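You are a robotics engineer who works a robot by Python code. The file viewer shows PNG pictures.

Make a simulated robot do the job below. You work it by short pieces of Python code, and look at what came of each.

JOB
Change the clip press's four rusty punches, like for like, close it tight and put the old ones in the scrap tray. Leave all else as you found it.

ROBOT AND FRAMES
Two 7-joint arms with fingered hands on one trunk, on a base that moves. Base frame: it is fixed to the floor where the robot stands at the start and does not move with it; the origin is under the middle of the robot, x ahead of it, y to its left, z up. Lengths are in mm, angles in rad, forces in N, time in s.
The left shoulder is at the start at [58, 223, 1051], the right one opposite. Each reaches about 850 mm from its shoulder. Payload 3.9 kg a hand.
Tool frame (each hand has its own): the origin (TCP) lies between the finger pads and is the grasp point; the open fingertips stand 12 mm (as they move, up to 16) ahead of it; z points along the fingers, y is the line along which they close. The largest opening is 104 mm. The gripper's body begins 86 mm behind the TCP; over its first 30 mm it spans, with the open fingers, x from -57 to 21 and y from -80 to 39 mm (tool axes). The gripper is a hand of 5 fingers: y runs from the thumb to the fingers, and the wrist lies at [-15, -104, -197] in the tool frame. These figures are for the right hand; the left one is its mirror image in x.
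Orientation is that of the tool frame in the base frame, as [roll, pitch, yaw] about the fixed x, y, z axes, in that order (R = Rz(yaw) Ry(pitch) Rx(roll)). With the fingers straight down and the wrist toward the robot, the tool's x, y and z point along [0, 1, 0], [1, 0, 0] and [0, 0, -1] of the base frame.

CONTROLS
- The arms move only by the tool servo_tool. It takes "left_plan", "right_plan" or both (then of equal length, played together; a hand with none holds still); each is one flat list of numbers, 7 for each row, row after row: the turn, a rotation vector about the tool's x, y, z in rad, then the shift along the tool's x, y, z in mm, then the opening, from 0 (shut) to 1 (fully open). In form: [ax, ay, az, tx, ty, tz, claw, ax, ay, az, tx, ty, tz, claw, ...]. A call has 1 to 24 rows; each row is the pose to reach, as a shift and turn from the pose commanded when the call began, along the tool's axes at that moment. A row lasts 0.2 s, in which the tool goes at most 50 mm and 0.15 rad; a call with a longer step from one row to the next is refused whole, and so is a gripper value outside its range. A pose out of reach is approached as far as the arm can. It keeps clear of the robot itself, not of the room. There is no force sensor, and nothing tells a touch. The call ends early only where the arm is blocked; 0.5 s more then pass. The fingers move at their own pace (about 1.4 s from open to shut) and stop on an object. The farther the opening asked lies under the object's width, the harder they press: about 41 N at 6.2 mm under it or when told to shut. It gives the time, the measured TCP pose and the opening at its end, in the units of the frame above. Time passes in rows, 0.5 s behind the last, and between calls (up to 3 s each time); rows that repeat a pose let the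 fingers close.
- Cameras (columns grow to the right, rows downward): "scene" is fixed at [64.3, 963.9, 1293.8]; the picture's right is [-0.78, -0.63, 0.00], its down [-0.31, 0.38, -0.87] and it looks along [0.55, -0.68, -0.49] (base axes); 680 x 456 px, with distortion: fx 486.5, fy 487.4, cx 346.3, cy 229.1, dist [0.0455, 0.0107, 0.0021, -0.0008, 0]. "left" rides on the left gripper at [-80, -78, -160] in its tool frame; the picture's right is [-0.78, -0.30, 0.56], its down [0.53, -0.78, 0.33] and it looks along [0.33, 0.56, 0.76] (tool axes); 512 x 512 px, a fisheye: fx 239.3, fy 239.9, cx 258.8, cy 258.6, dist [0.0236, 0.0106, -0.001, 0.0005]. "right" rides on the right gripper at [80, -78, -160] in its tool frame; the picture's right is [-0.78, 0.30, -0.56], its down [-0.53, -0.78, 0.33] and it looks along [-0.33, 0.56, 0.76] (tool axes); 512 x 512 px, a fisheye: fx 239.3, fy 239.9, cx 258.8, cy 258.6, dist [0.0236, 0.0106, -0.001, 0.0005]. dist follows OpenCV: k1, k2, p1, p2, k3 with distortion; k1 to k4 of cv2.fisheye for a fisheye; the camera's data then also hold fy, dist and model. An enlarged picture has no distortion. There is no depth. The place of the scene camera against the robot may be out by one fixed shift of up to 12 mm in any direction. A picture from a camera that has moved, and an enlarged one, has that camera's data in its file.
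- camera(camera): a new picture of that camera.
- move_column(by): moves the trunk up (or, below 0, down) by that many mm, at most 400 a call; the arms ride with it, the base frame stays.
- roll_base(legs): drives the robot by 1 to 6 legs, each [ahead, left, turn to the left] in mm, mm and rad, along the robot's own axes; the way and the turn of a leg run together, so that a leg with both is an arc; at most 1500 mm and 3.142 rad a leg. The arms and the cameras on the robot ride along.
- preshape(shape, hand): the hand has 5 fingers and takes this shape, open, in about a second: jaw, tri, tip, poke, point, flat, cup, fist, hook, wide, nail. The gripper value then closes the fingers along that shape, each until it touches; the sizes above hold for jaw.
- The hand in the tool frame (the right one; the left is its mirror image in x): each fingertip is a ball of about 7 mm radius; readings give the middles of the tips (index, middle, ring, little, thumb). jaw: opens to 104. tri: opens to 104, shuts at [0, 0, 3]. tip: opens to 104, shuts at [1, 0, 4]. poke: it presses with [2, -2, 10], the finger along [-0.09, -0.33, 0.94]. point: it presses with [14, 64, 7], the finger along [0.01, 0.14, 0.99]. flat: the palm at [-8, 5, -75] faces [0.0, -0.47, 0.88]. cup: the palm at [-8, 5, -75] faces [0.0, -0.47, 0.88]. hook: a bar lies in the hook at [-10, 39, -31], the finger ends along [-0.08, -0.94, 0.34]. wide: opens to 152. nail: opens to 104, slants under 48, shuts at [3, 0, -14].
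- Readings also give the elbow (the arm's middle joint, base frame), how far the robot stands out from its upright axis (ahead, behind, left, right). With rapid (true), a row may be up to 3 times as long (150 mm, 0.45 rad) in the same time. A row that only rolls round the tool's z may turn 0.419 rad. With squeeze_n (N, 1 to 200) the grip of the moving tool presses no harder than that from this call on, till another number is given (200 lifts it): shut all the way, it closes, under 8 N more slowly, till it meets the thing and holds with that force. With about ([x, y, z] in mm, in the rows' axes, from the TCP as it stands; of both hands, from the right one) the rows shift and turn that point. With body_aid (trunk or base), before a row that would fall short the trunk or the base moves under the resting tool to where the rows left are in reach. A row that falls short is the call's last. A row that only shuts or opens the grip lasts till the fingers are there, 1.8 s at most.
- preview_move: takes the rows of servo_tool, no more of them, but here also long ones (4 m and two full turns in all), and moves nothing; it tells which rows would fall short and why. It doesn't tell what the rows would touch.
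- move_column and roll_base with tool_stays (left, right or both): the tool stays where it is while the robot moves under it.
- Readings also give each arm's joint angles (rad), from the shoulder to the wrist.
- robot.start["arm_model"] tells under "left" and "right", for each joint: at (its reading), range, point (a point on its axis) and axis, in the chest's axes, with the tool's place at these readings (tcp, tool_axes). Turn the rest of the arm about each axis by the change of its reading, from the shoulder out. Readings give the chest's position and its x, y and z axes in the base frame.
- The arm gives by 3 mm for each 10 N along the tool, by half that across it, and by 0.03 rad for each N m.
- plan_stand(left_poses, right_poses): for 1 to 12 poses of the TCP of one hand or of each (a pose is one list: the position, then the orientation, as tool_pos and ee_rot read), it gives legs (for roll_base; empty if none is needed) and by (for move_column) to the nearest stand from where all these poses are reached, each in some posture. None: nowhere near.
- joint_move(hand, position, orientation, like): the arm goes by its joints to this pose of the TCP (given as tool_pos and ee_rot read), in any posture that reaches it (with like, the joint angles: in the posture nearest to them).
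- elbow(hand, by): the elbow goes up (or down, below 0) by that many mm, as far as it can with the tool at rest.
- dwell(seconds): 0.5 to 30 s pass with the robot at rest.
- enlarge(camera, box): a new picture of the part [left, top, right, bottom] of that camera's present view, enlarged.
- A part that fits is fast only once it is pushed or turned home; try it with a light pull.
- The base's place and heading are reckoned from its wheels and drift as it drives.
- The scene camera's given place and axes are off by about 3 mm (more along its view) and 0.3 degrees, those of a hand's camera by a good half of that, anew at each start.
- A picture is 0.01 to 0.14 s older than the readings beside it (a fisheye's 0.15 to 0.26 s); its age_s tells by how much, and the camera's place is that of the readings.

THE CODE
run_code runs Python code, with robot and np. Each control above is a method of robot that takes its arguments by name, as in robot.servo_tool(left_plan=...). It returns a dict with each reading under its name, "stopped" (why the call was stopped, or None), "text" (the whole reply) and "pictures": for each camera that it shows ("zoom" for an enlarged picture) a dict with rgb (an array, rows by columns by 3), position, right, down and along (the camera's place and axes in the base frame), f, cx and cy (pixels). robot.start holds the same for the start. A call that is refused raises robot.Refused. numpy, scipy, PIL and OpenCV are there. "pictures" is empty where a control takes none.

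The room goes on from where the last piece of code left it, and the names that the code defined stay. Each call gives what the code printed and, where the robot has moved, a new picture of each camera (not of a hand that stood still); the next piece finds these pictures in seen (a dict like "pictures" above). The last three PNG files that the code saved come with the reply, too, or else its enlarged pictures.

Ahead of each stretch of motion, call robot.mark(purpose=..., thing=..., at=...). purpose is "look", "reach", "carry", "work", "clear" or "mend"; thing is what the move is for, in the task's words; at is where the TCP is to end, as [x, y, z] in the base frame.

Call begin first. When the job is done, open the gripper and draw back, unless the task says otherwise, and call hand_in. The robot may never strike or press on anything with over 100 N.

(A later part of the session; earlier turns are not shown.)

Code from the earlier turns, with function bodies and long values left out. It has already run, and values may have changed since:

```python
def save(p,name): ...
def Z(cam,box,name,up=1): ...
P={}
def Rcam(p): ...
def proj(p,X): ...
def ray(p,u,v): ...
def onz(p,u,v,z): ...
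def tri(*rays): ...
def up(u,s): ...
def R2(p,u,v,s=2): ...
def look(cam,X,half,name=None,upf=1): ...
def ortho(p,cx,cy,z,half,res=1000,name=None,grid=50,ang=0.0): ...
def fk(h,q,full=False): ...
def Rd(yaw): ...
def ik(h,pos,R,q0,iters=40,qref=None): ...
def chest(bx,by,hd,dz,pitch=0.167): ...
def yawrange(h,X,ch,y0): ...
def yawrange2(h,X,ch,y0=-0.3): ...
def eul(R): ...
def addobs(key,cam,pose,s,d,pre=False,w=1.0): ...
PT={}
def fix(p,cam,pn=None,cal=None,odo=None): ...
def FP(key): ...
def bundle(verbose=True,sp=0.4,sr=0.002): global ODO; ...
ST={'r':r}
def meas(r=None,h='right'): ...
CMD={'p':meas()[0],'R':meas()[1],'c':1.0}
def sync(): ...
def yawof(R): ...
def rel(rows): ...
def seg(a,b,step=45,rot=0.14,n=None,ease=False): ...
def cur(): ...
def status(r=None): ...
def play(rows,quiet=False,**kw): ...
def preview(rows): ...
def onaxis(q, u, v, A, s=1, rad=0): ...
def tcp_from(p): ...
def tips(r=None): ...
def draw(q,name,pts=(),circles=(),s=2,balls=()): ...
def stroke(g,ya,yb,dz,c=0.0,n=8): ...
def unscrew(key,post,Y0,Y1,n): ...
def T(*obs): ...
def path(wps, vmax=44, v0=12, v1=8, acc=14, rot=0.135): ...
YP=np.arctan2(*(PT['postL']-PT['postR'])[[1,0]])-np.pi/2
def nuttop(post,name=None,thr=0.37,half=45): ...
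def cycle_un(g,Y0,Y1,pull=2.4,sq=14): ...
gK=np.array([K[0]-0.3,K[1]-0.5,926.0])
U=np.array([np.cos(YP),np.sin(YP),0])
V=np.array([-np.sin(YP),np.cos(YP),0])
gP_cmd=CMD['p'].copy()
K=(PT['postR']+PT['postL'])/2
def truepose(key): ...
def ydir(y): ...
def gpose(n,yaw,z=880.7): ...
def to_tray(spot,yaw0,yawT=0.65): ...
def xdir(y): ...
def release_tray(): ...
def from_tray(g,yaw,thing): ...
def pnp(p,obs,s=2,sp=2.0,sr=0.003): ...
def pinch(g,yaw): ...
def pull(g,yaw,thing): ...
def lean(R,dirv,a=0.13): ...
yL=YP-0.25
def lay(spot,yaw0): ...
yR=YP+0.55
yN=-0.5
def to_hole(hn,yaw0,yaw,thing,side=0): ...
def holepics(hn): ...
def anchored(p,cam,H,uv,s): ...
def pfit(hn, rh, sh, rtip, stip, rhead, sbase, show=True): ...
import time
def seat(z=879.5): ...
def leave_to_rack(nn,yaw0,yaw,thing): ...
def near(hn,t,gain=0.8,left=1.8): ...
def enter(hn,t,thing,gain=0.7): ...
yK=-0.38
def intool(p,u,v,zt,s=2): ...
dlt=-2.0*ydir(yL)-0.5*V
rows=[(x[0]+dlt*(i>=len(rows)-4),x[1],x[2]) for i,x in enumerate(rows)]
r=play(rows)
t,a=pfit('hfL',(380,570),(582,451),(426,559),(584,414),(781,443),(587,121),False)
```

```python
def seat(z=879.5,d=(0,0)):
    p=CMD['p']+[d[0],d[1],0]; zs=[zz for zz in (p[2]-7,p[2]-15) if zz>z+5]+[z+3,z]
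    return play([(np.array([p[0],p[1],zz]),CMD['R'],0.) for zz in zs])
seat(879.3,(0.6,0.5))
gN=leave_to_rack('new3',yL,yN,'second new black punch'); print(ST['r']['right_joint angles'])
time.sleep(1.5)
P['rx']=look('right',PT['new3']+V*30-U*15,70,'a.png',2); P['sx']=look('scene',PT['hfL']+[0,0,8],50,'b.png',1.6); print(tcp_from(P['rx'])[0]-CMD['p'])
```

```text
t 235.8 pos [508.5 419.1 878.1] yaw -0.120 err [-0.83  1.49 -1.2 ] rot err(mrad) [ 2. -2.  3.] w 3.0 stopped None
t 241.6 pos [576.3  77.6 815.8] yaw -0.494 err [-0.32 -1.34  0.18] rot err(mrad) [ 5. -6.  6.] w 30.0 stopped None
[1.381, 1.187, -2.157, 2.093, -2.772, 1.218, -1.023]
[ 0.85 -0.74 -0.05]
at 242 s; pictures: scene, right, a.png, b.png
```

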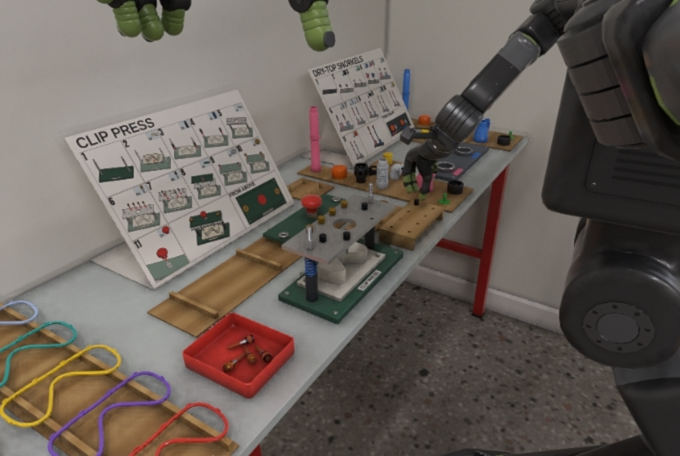

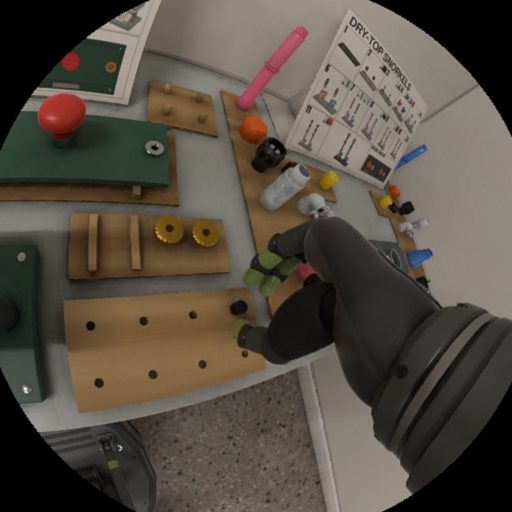

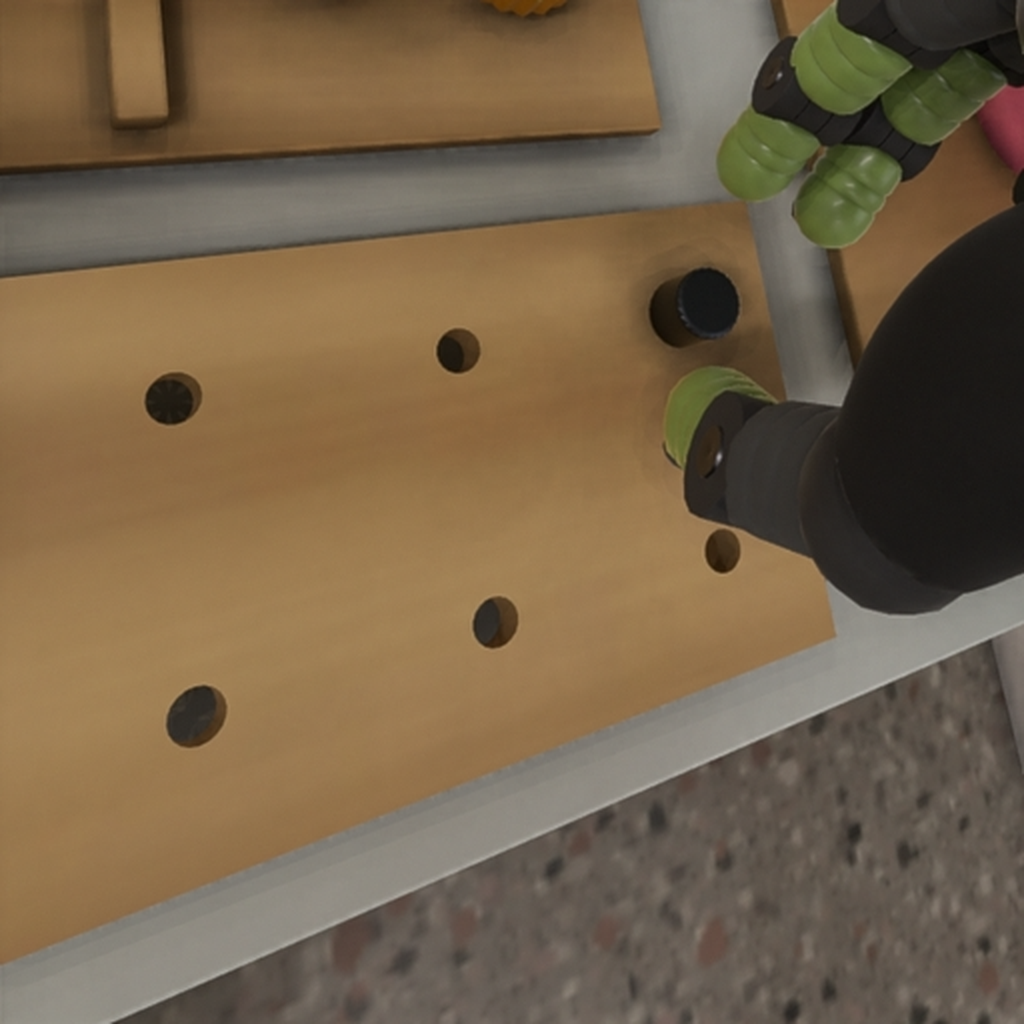

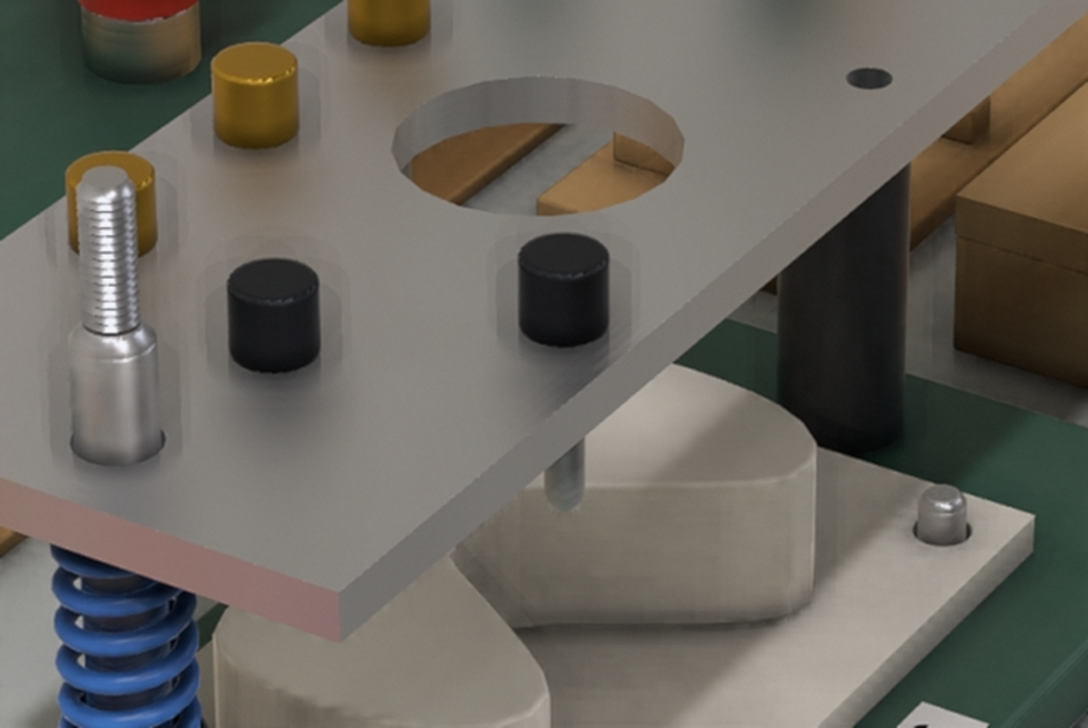

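```python
q,tp,tR=pnp(P['rx'],dict(new3=(709,303),rh2=(458,350),rh1=(173,398),hole1=(196,716),hole2=(495,622),hole3=(722,551),sbRF=(659,128)),sp=1.2)
g2=gN-0.8*(tp-CMD['p'])+[0,0,0.2]
r=pinch(g2,yN); print(r['right_fingertips'])
P['rx']=look('right',PT['new3'],35,'a.png',2)
```

```text
pnp rms 0.5540437973730721 true-cmd [ 0.59 -0.5   0.69] rot [-0.99 -4.08  9.75]
t 244.1 pos [577.3  81.7 795.8] yaw -0.495 err [1.15 2.36 0.53] rot err(mrad) [ 3. -5.  5.] w 5.0 stopped None
[[7.8, 6.0, 3.8], [-8.9, 10.9, 3.9], [-24.8, -6.9, -61.7], [-34.8, -8.2, -66.4], [1.4, -9.2, 2.6]]
at 244 s; pictures: scene, right, a.png
```

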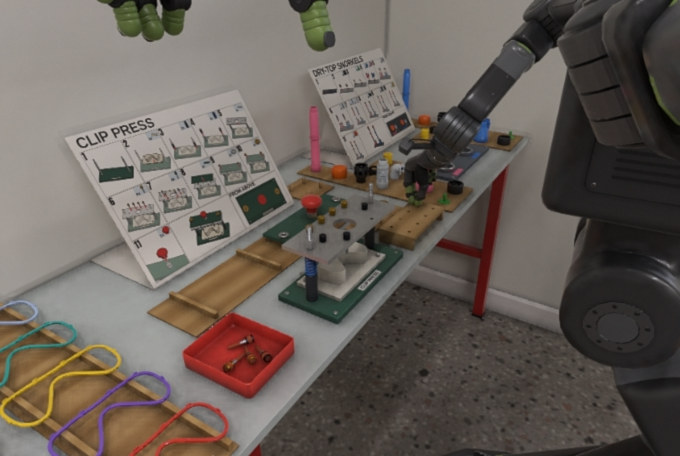

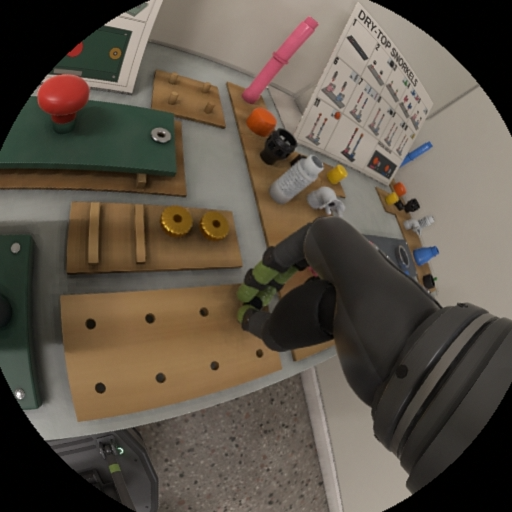

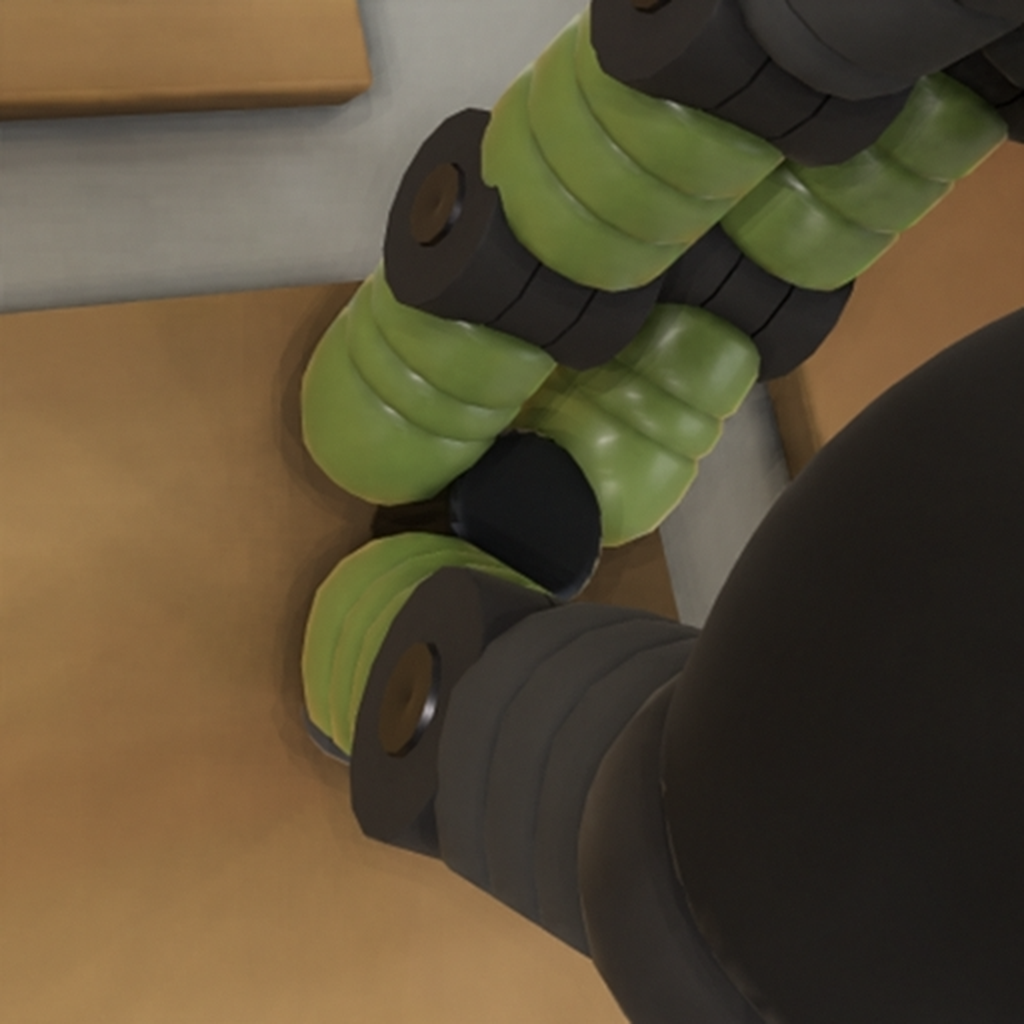

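```python
rows=to_hole('hfR',yN,yR,'second new black punch',side=-20)
dlt=-2.0*ydir(yR)+1.0*xdir(yR); rows=[(x[0]+dlt*(i>=len(rows)-3),x[1],x[2]) for i,x in enumerate(rows)]
print(np.array([x[0] for x in rows]).round(),preview(rows)[:120])
r=play(rows); print(r['right_fingertips']); time.sleep(1.5); holepics('hfR')
```

```text
[[576.  79. 798.]
 [576.  79. 804.]
 [576.  79. 815.]
 [576.  79. 831.]
 [576.  80. 856.]
 [576.  83. 894.]
 [572. 101. 923.]
 [561. 137. 940.]
 [549. 175. 952.]
 [538. 214. 961.]
 [530. 250. 965.]
 [528. 268. 965.]
 [526. 281. 964.]
 [525. 293. 963.]
 [524. 309. 961.]
 [521. 328. 940.]
 [521. 329. 922.]
 [521. 329. 918.]] every row is in reach
right fingertips at the last pose, as now bent (base frame): [[521.0, 340.0, 913.0], [535.0, 331.0
t 248.1 pos [520.2 329.4 917.2] yaw 0.681 err [-1.16  0.46 -0.5 ] rot err(mrad) [-0. -5.  4.] w 3.3 stopped None
[[8.6, 6.1, 3.9], [-8.9, 11.0, 3.5], [-24.8, -4.2, -65.7], [-36.9, -4.3, -70.2], [0.9, -10.3, 2.9]]
at 248 s; pictures: scene, right, a.png, b.png
```

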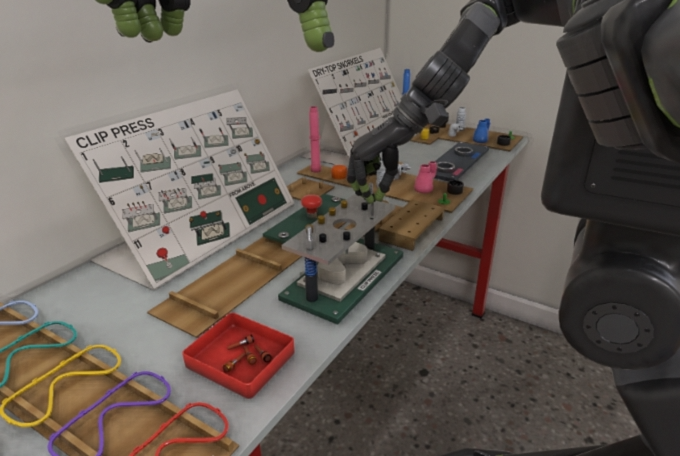

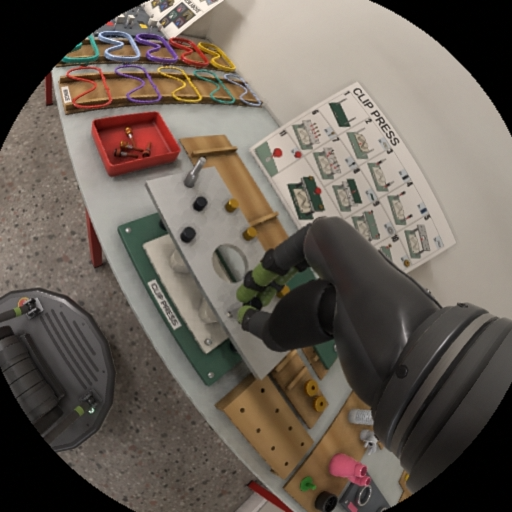

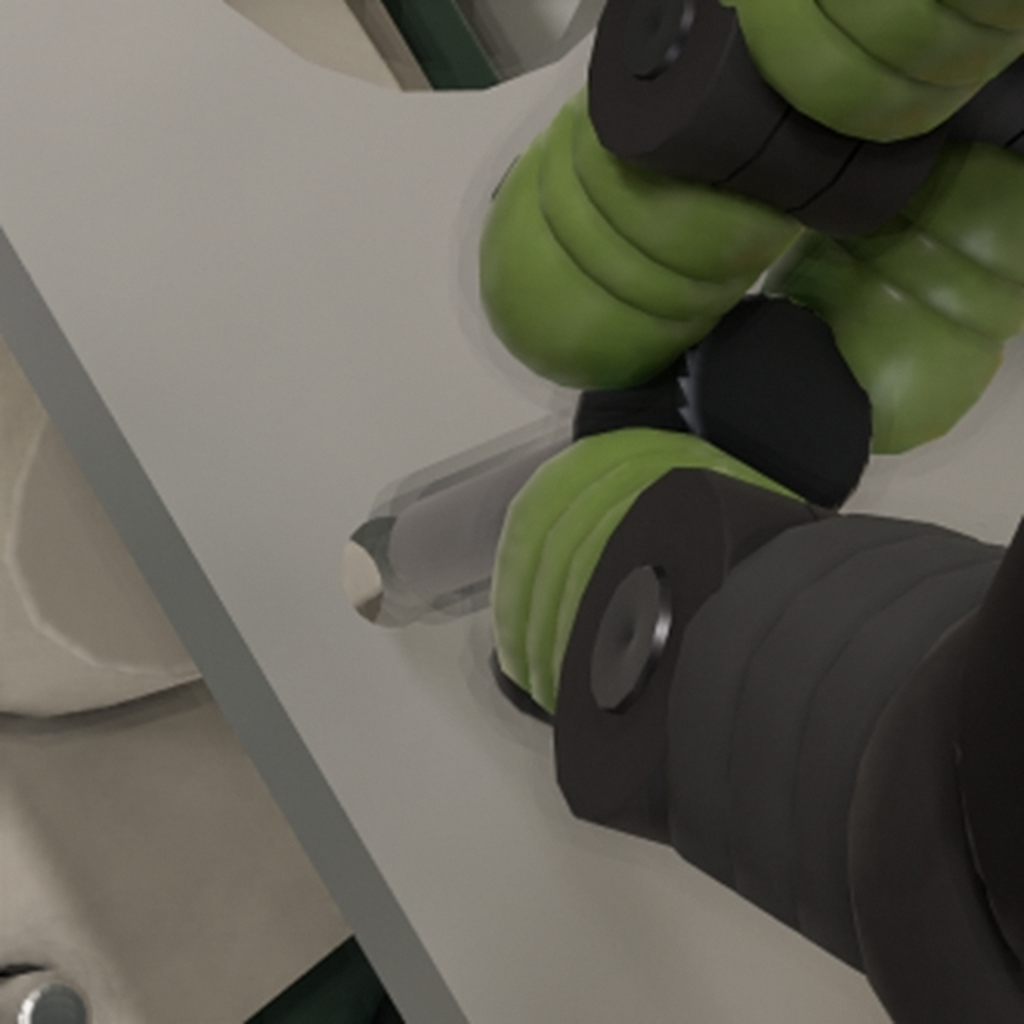

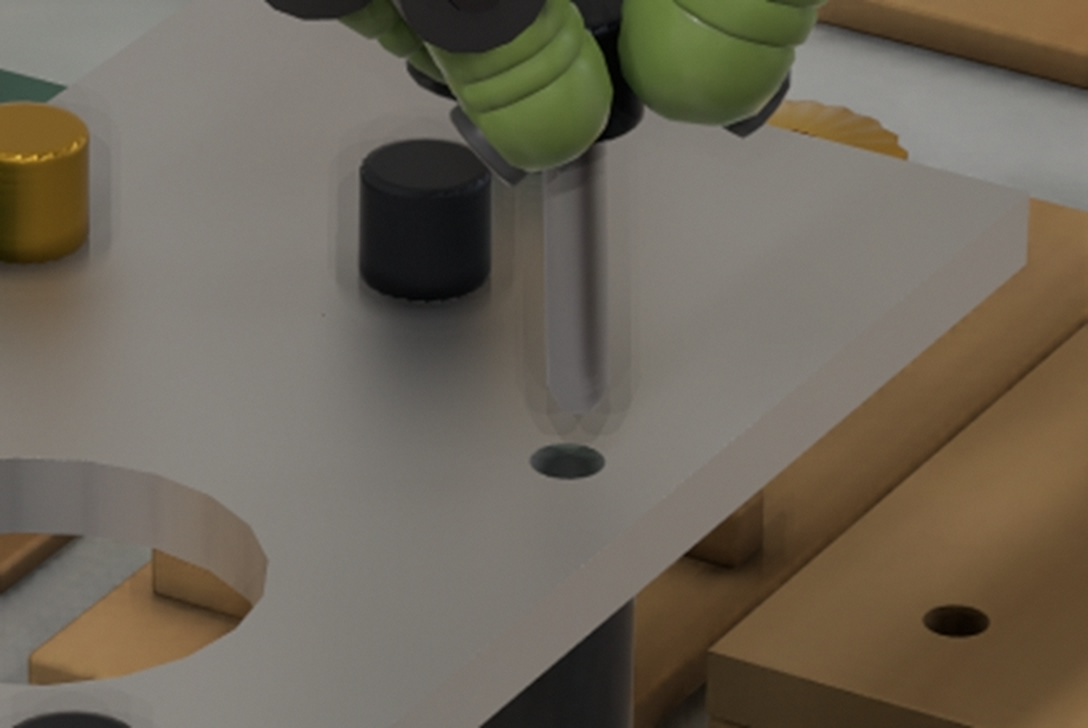

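```python
t,a=pfit('hfR',(391,572),(567.5,461),(411,556),(578,407),(775,407),(574,110),False)
near('hfR',t,0.75)
```

```text
tip-hole [-1.99  1.06  7.13] lean [21.76 25.86] res 0.38 tip in tool [ 1.07  1.12 43.15]
t 249.4 pos [523.6 328.8 911.2] yaw 0.680 err [ 0.75  0.65 -1.17] rot err(mrad) [ 1. -3.  3.] w 4.1 stopped None
at 249 s; pictures: scene, right, a.png, b.png
```

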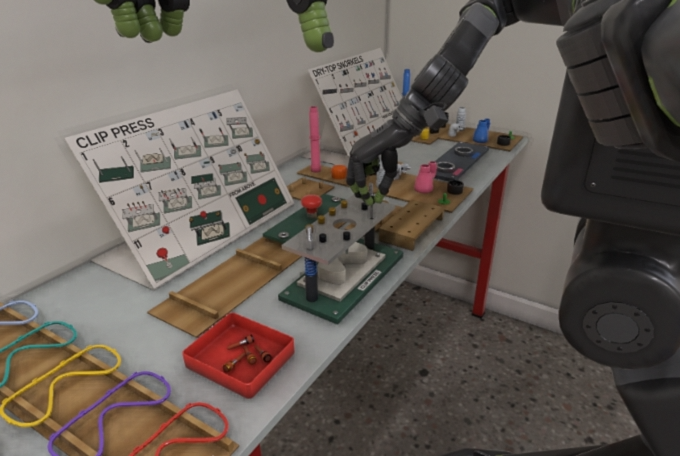

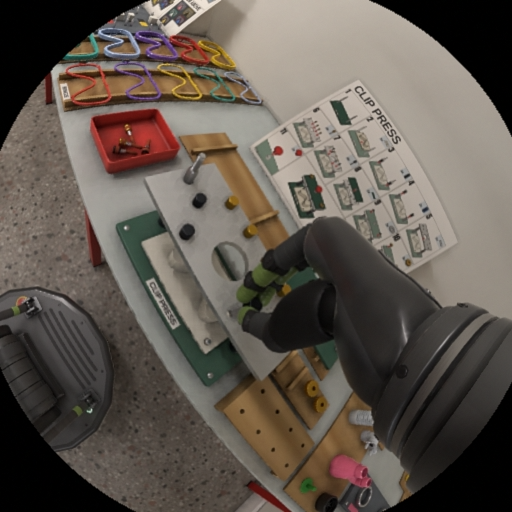

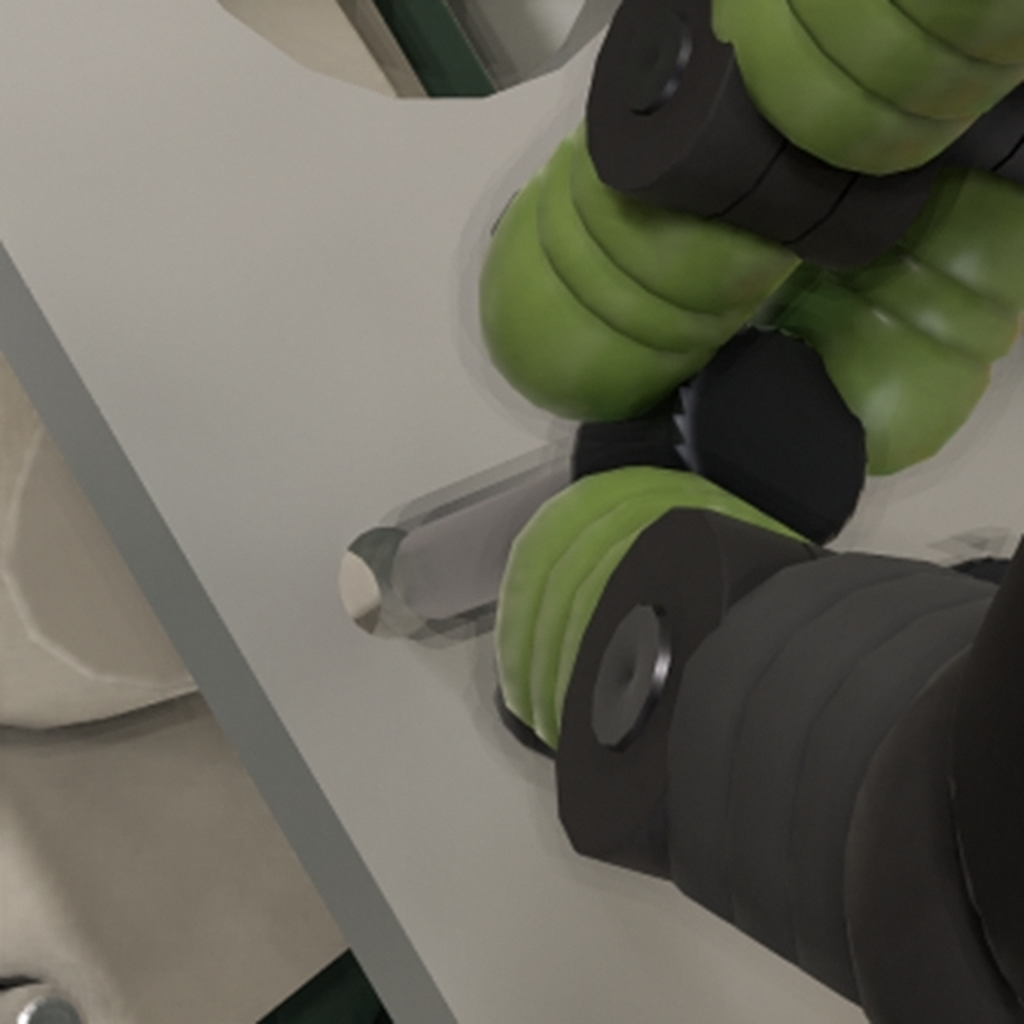

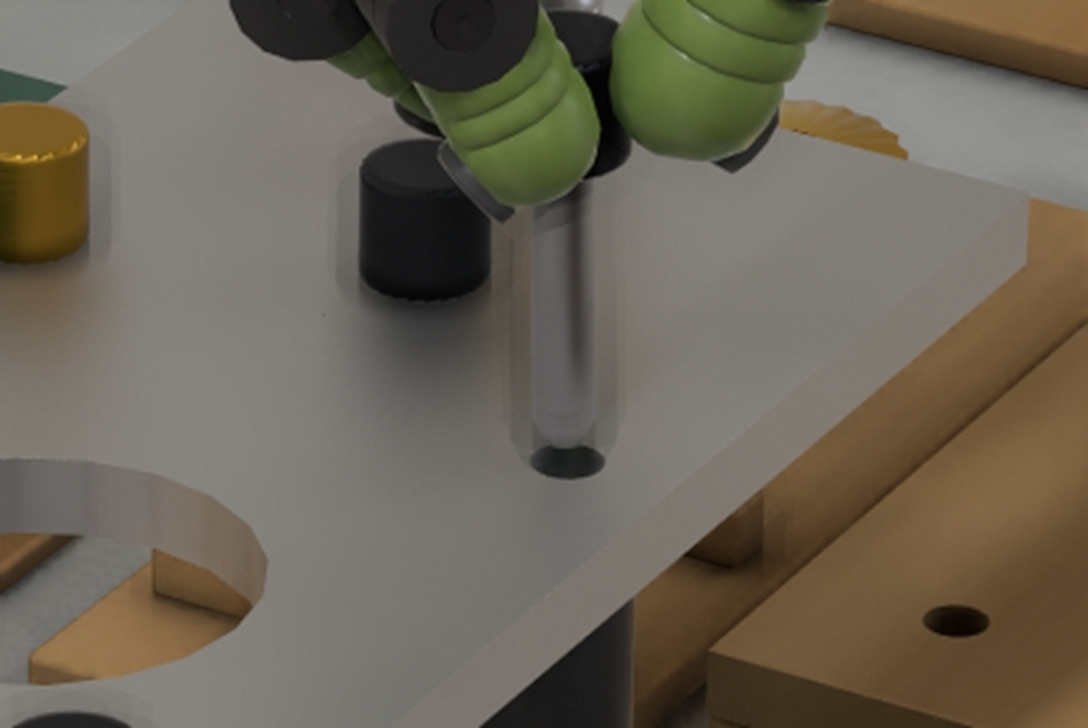

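```python
t,a=pfit('hfR',(387,582),(567.5,461),(414,578),(565,441),(770,438),(562,146),False)
enter('hfR',t,'second new black punch',0.7)
```

```text
tip-hole [ 0.59 -0.29  2.23] lean [16.64 22.84] res 0.33 tip in tool [-0.05  1.62 42.73]
t 250.5 pos [522.4 330.9 900.6] yaw 0.681 err [-0.03  2.55 -2.55] rot err(mrad) [ 0. -3.  4.] w 4.1 stopped None
at 251 s; pictures: scene, right, a.png, b.png
```

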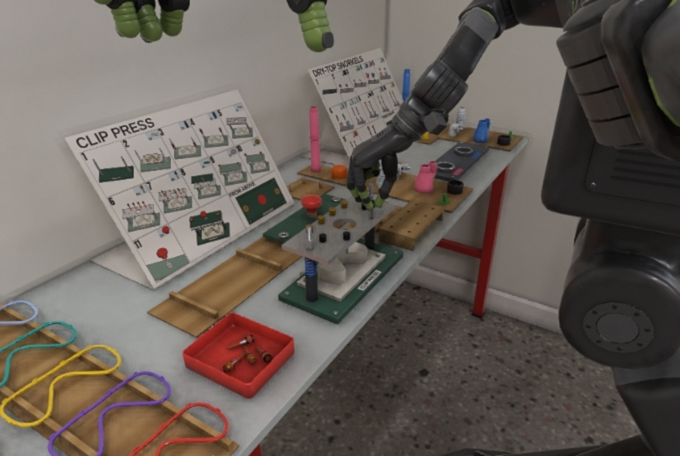

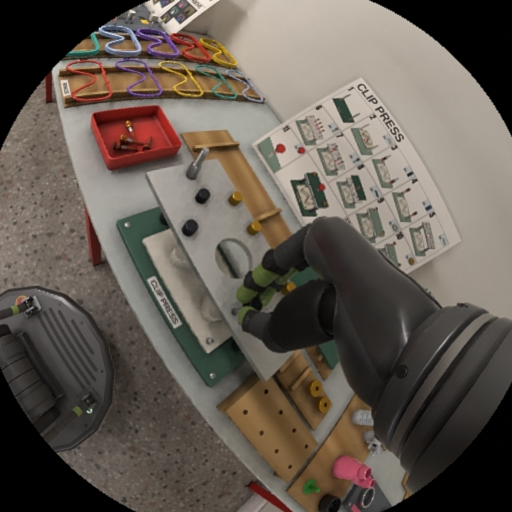

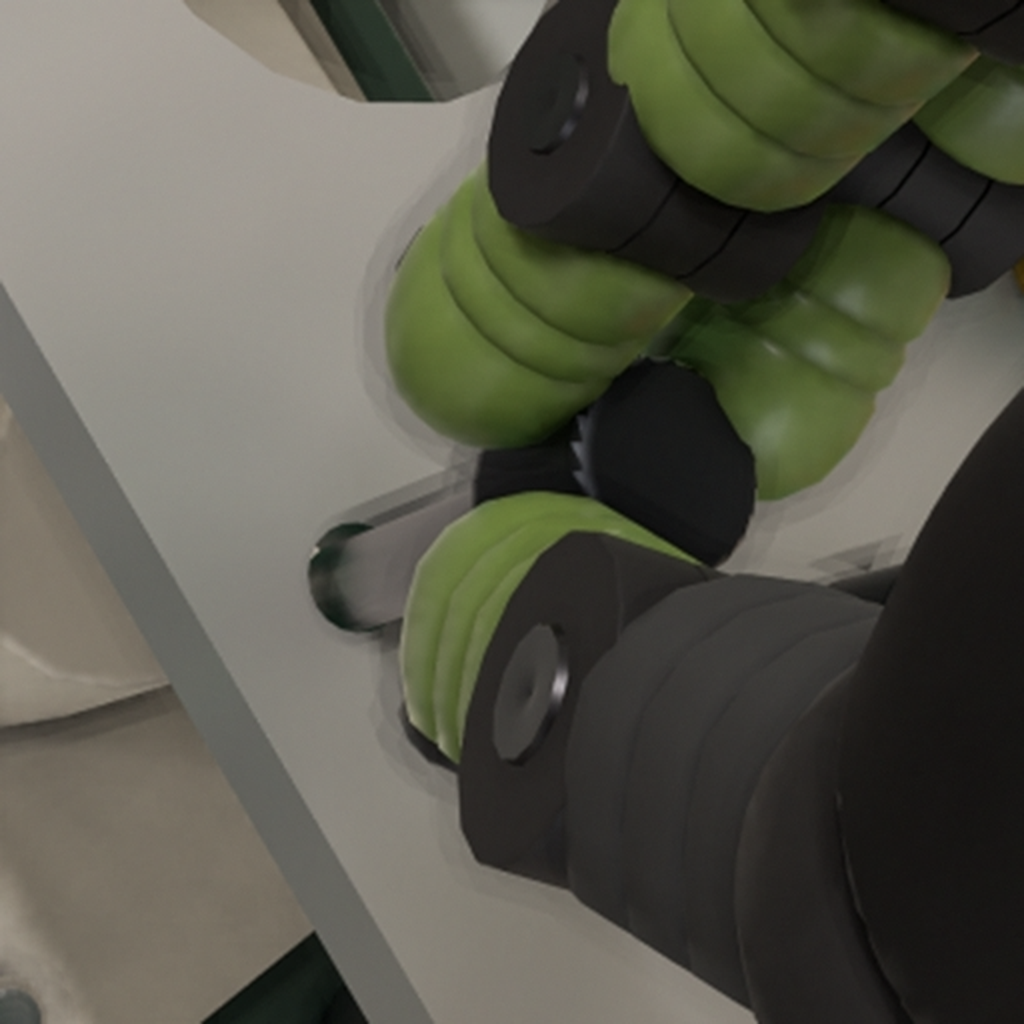

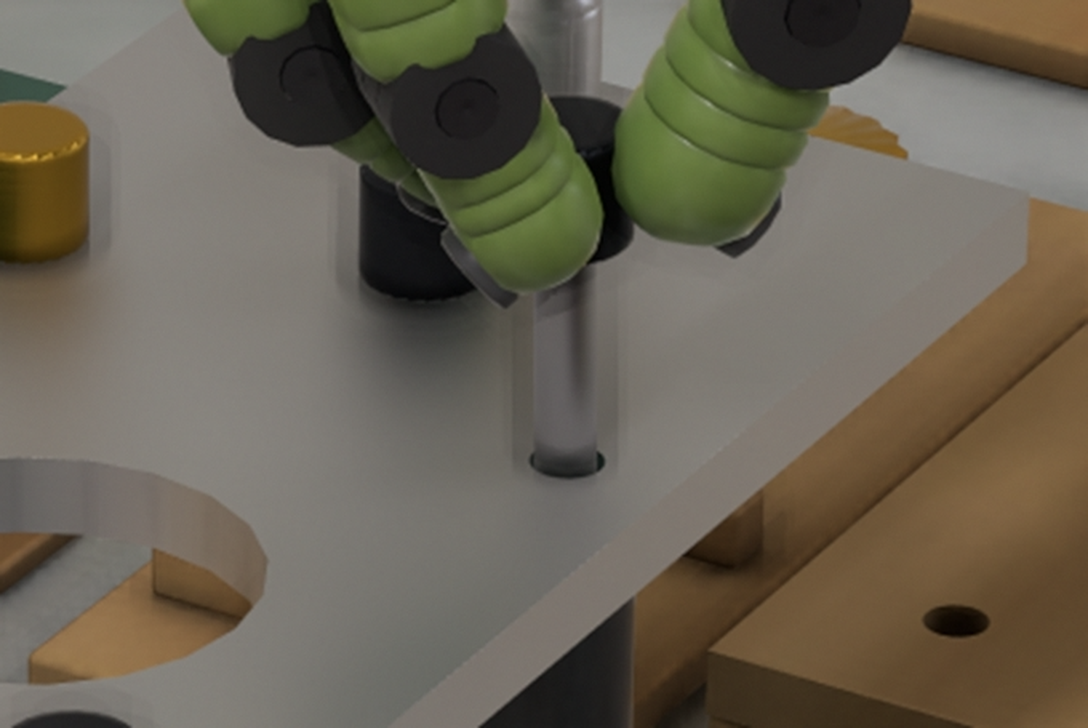

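```python
seat(879.5,(-0.2,-0.3))
p=CMD['p'].copy(); robot.mark(purpose='clear',thing='new black punch',at=list(p+[0,0,30]))
play([(p+[0,0,1.5],CMD['R'],0.),(p+[0,0,1.5],CMD['R'],.24)],quiet=True)
gP2=np.array([gP_cmd[0],gP_cmd[1],814.5])
robot.mark(purpose='reach',thing='top plate knob',at=list(gP2))
rows=path([(p+[0,0,35],yR,.26),([575,325,950],0.5,.45),([690,285,925],0.2,.62),(gP2+[0,0,55],YP,.62),(gP2+[0,0,30],YP,.62)],v0=12,v1=8)
print(np.array([x[0] for x in rows]).round())
r=play(rows); time.sleep(1.5)
P['rx']=look('right',gP2+[-10,20,-40],140,'a.png',2); P['sx']=look('scene',[K[0],K[1],872],80,'b.png',1.6)
```

```text
t 251.6 pos [521.8 331.1 878.4] yaw 0.681 err [-0.43  3.05 -1.1 ] rot err(mrad) [ 0. -3.  4.] w 5.5 stopped None
[[522. 328. 892.]
 [522. 328. 915.]
 [546. 327. 941.]
 [584. 324. 950.]
 [622. 313. 945.]
 [659. 298. 936.]
 [693. 284. 923.]
 [723. 271. 900.]
 [737. 265. 872.]
 [737. 265. 852.]
 [737. 265. 844.]]
t 255.8 pos [740.1 268.1 846. ] yaw 0.132 err [3.1 3.1 1.5] rot err(mrad) [ 6. -4.  5.] w 64.5 stopped None
at 256 s; pictures: scene, right, a.png, b.png
```

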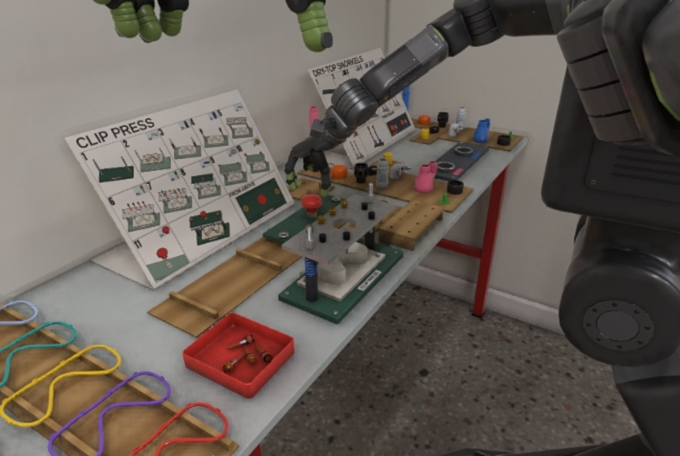

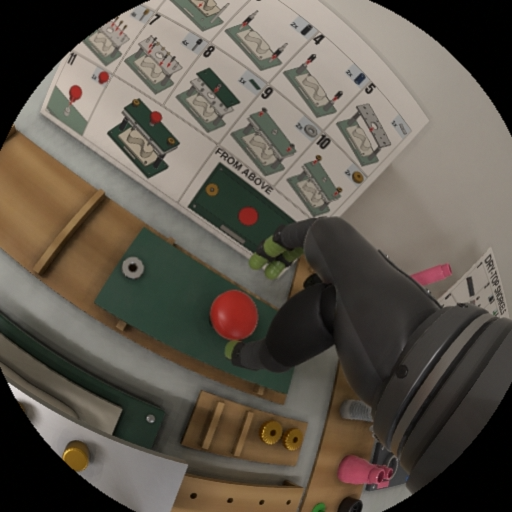

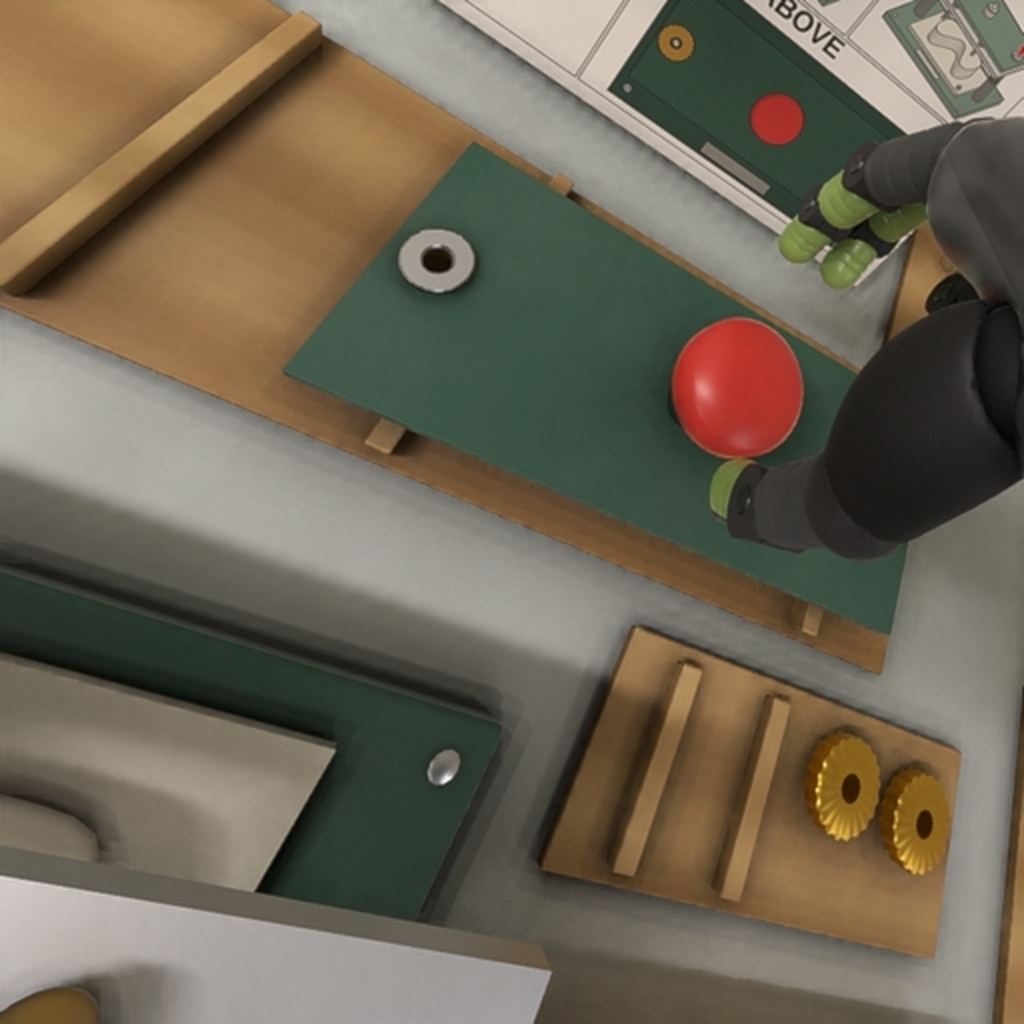

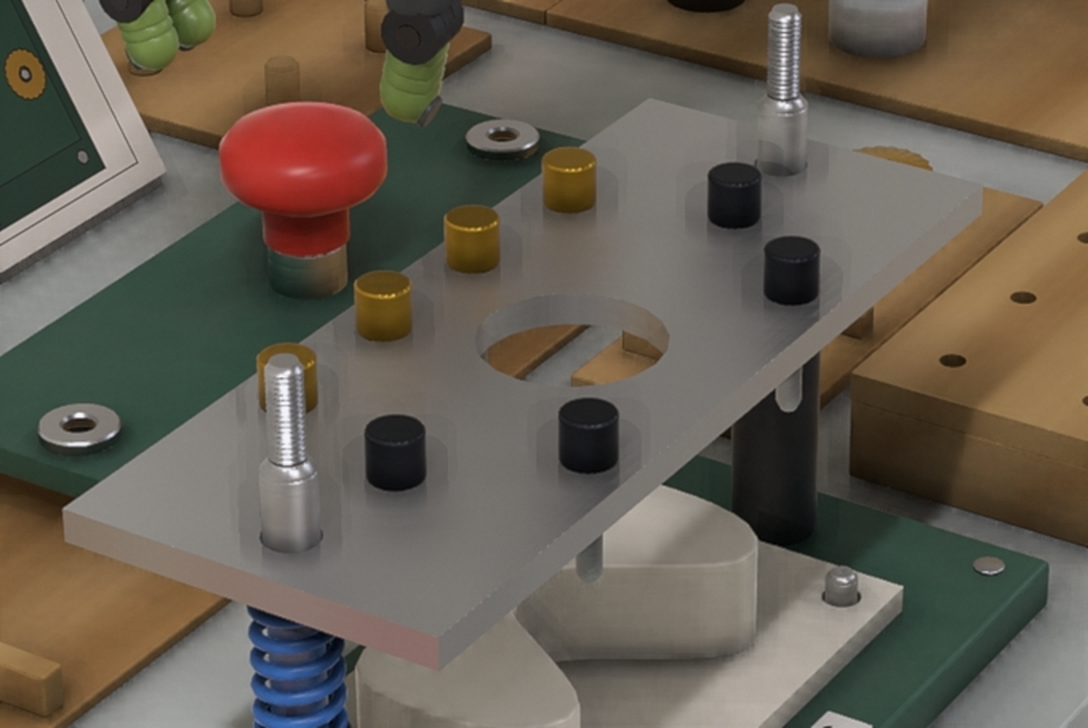

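```python
X=intool(P['rx'],738,388,29.5); Xr=intool(P['r17'],806,528,31); print(X,Xr)
q,tp,tR=pnp(P['rx'],dict(screwBR=(443,767),sbLB=(635,627),sbLF=(542,868),sbRF=(933,956),nutA=(850,789)),sp=1.5)
print('knob',onz(q,up(738,2),up(388,2),816),'washer',onz(q,up(437,2),up(260,2),779.5),'corners',[onz(q,up(u,2),up(v,2),775.3) for u,v in [(285,371),(474,142),(891,635)]])
print('nutB',onz(q,up(925,2),up(825,2),PT['nutA'][2]),PT['nutA'])
d=np.array([X[0]-Xr[0]-0.5,X[1]-Xr[1]+0.7,0])
g2=CMD['p']+CMD['R']@d*0.9-[0,0,31]; print(g2)
rows=seg(cur(),(g2,Rd(YP),.62),n=3)+[(g2,Rd(YP),.62),(g2,Rd(YP),.2)]
r=play(rows,squeeze_n=24); print(r['right_fingertips'])
P['rx']=look('right',gP2+[0,20,-36],125,'a.png',2); P['sx']=look('scene',gP2-[0,0,10],70,'b.png',1.6)
```

```text
[ 0.64 -6.95 29.5 ] [-0.48 -2.65 31.  ]
pnp rms 0.5073881292996809 true-cmd [3.67 2.91 3.45] rot [ 0.95 -0.91  5.14]
knob [734.76 266.75 816.  ] washer [723.65 366.71 779.5 ] corners [array([675.31, 374.63, 775.3 ]), array([767.11, 387.22, 775.3 ]), array([706.53, 142.61, 775.3 ])]
nutB [657.61  97.05 770.14] [655.89 136.7  770.14]
[733.71 265.14 813.5 ]
t 258.1 pos [734.6 267.2 813.9] yaw 0.132 err [0.89 2.06 0.4 ] rot err(mrad) [ 6. -4.  5.] w 38.3 stopped None
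[[9.1, 25.3, 3.8], [-8.2, 26.6, 4.4], [-24.4, -7.1, -61.6], [-35.3, -8.0, -66.2], [-0.1, -27.4, 2.4]]
at 258 s; pictures: scene, right, a.png, b.png
```

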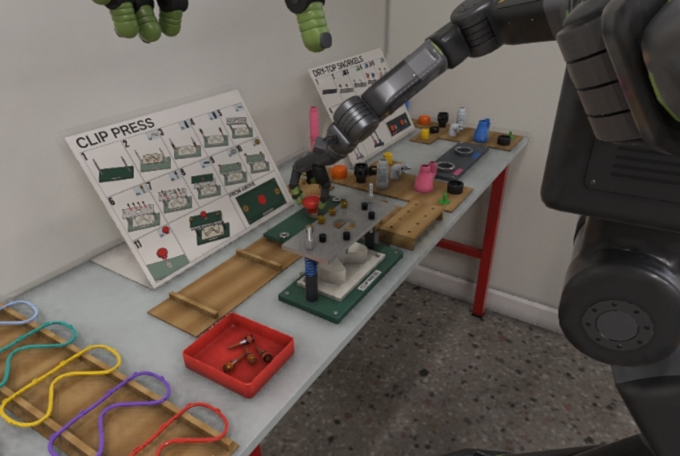

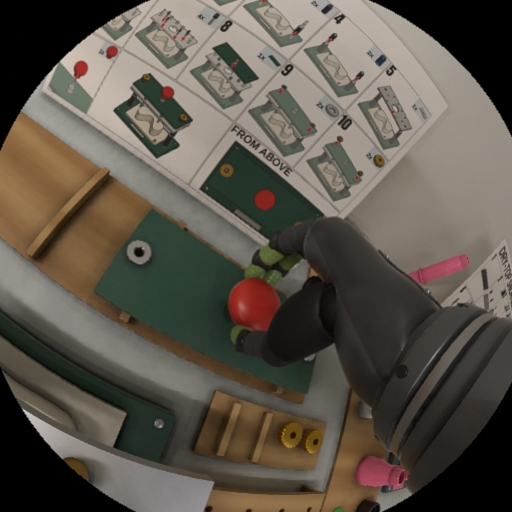

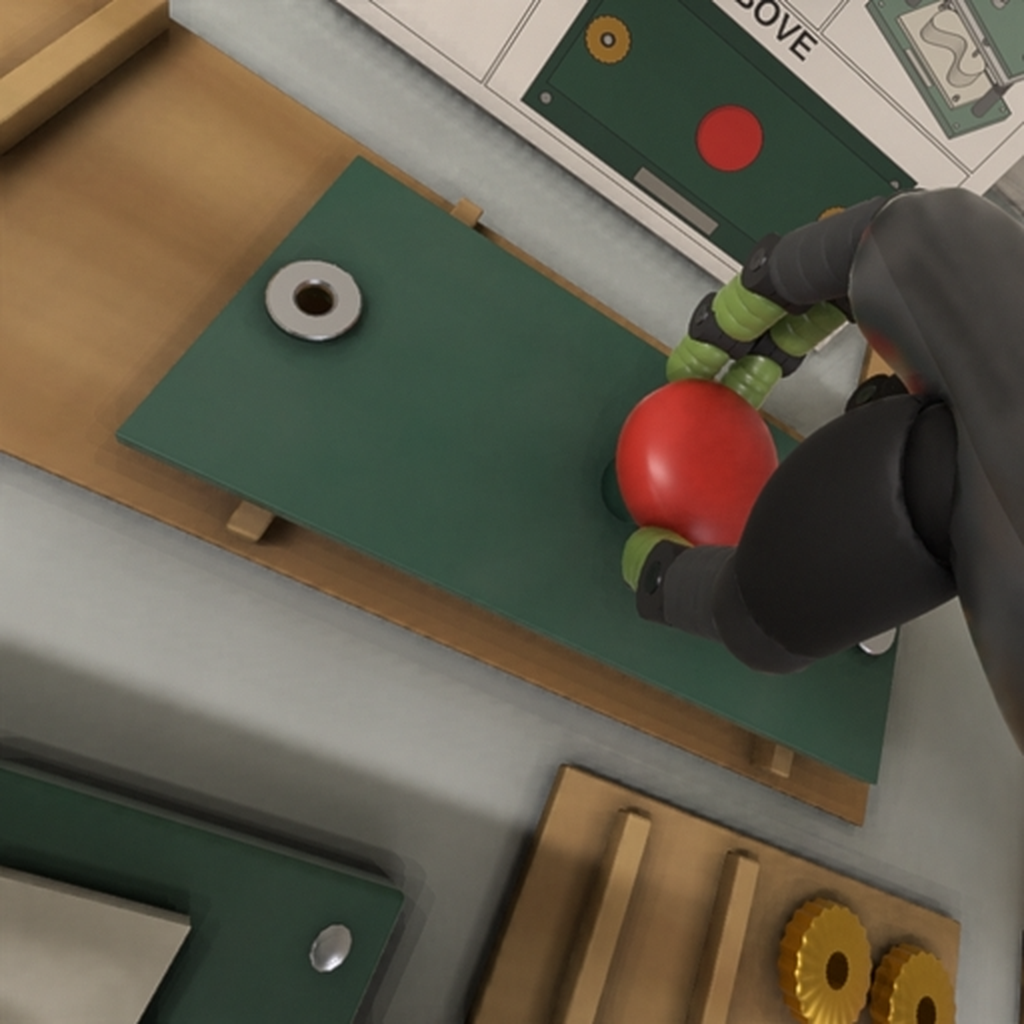

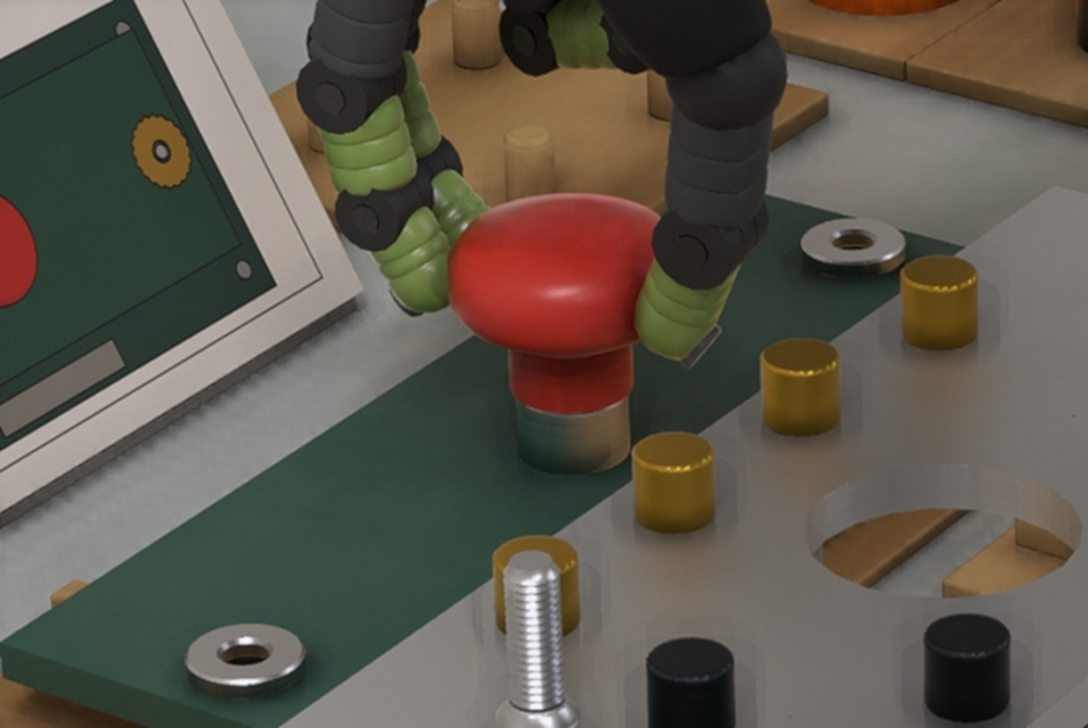

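```python
robot.mark(purpose='carry',thing='top plate',at=[K[0],K[1],926])
p=CMD['p'].copy(); gA=np.array([K[0]-0.3,K[1]-1.0,961.5])
rows=path([(p+[0,0,40],YP,.2),(gK+[0,0,10]+U*160-V*112,YP,.2),(gK+[0,0,55]+U*95-V*50,YP,.2),(gK+[0,0,55]+U*15-V*3,YP,.2),(gA+[0,0,8],YP,.2),(gA,YP,.2)],vmax=30,v0=5,v1=3,acc=7)
print(np.array([x[0] for x in rows]).round())
r=play(rows); print(r['right_fingertips'])
```

```text
[[734. 265. 818.]
 [734. 265. 830.]
 [734. 265. 849.]
 [733. 267. 875.]
 [731. 274. 904.]
 [727. 284. 931.]
 [715. 299. 953.]
 [694. 314. 968.]
 [671. 329. 978.]
 [646. 344. 981.]
 [620. 359. 981.]
 [593. 371. 981.]
 [570. 376. 981.]
 [555. 377. 974.]
 [553. 377. 964.]
 [553. 377. 962.]]
t 261.8 pos [553.2 377.5 960.7] yaw 0.132 err [ 0.32  0.71 -0.8 ] rot err(mrad) [ 5. -3.  5.] w 35.2 stopped None
[[8.3, 24.0, 4.8], [-8.2, 26.6, 4.4], [-25.2, -3.3, -66.0], [-36.7, -6.4, -71.7], [-1.2, -26.4, 3.6]]
at 262 s; pictures: scene, right
```

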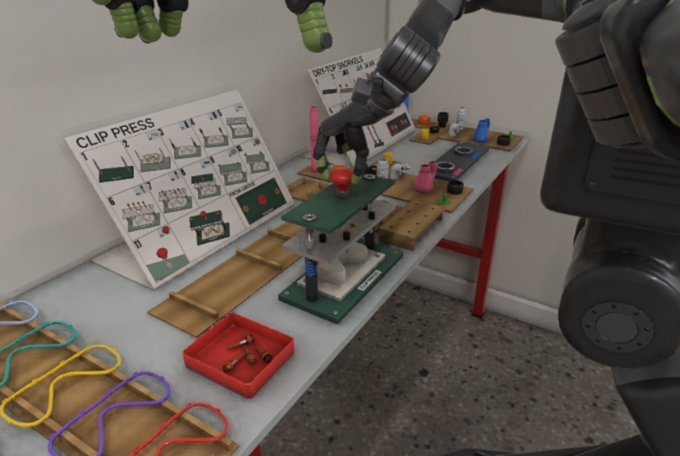

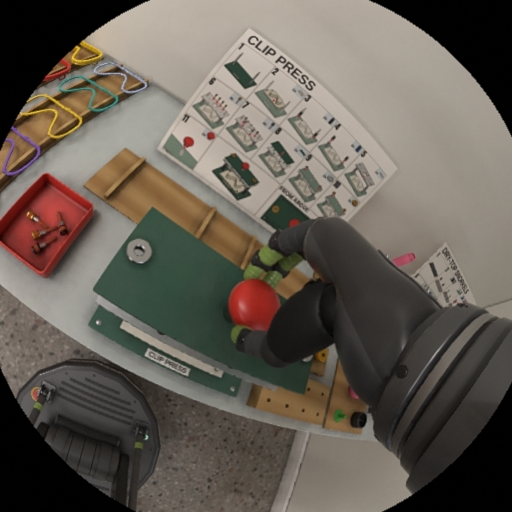

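```python
P['rx']=look('right',[K[0],K[1]+20,922],125,'a.png',2); P['sx']=look('scene',[K[0],K[1],905],95,'b.png',1.6)
P['ry']=look('right',PT['postL']+[0,0,10],30,'c.png',2)
```

```text
at 262 s; pictures: a.png, b.png, c.png
```

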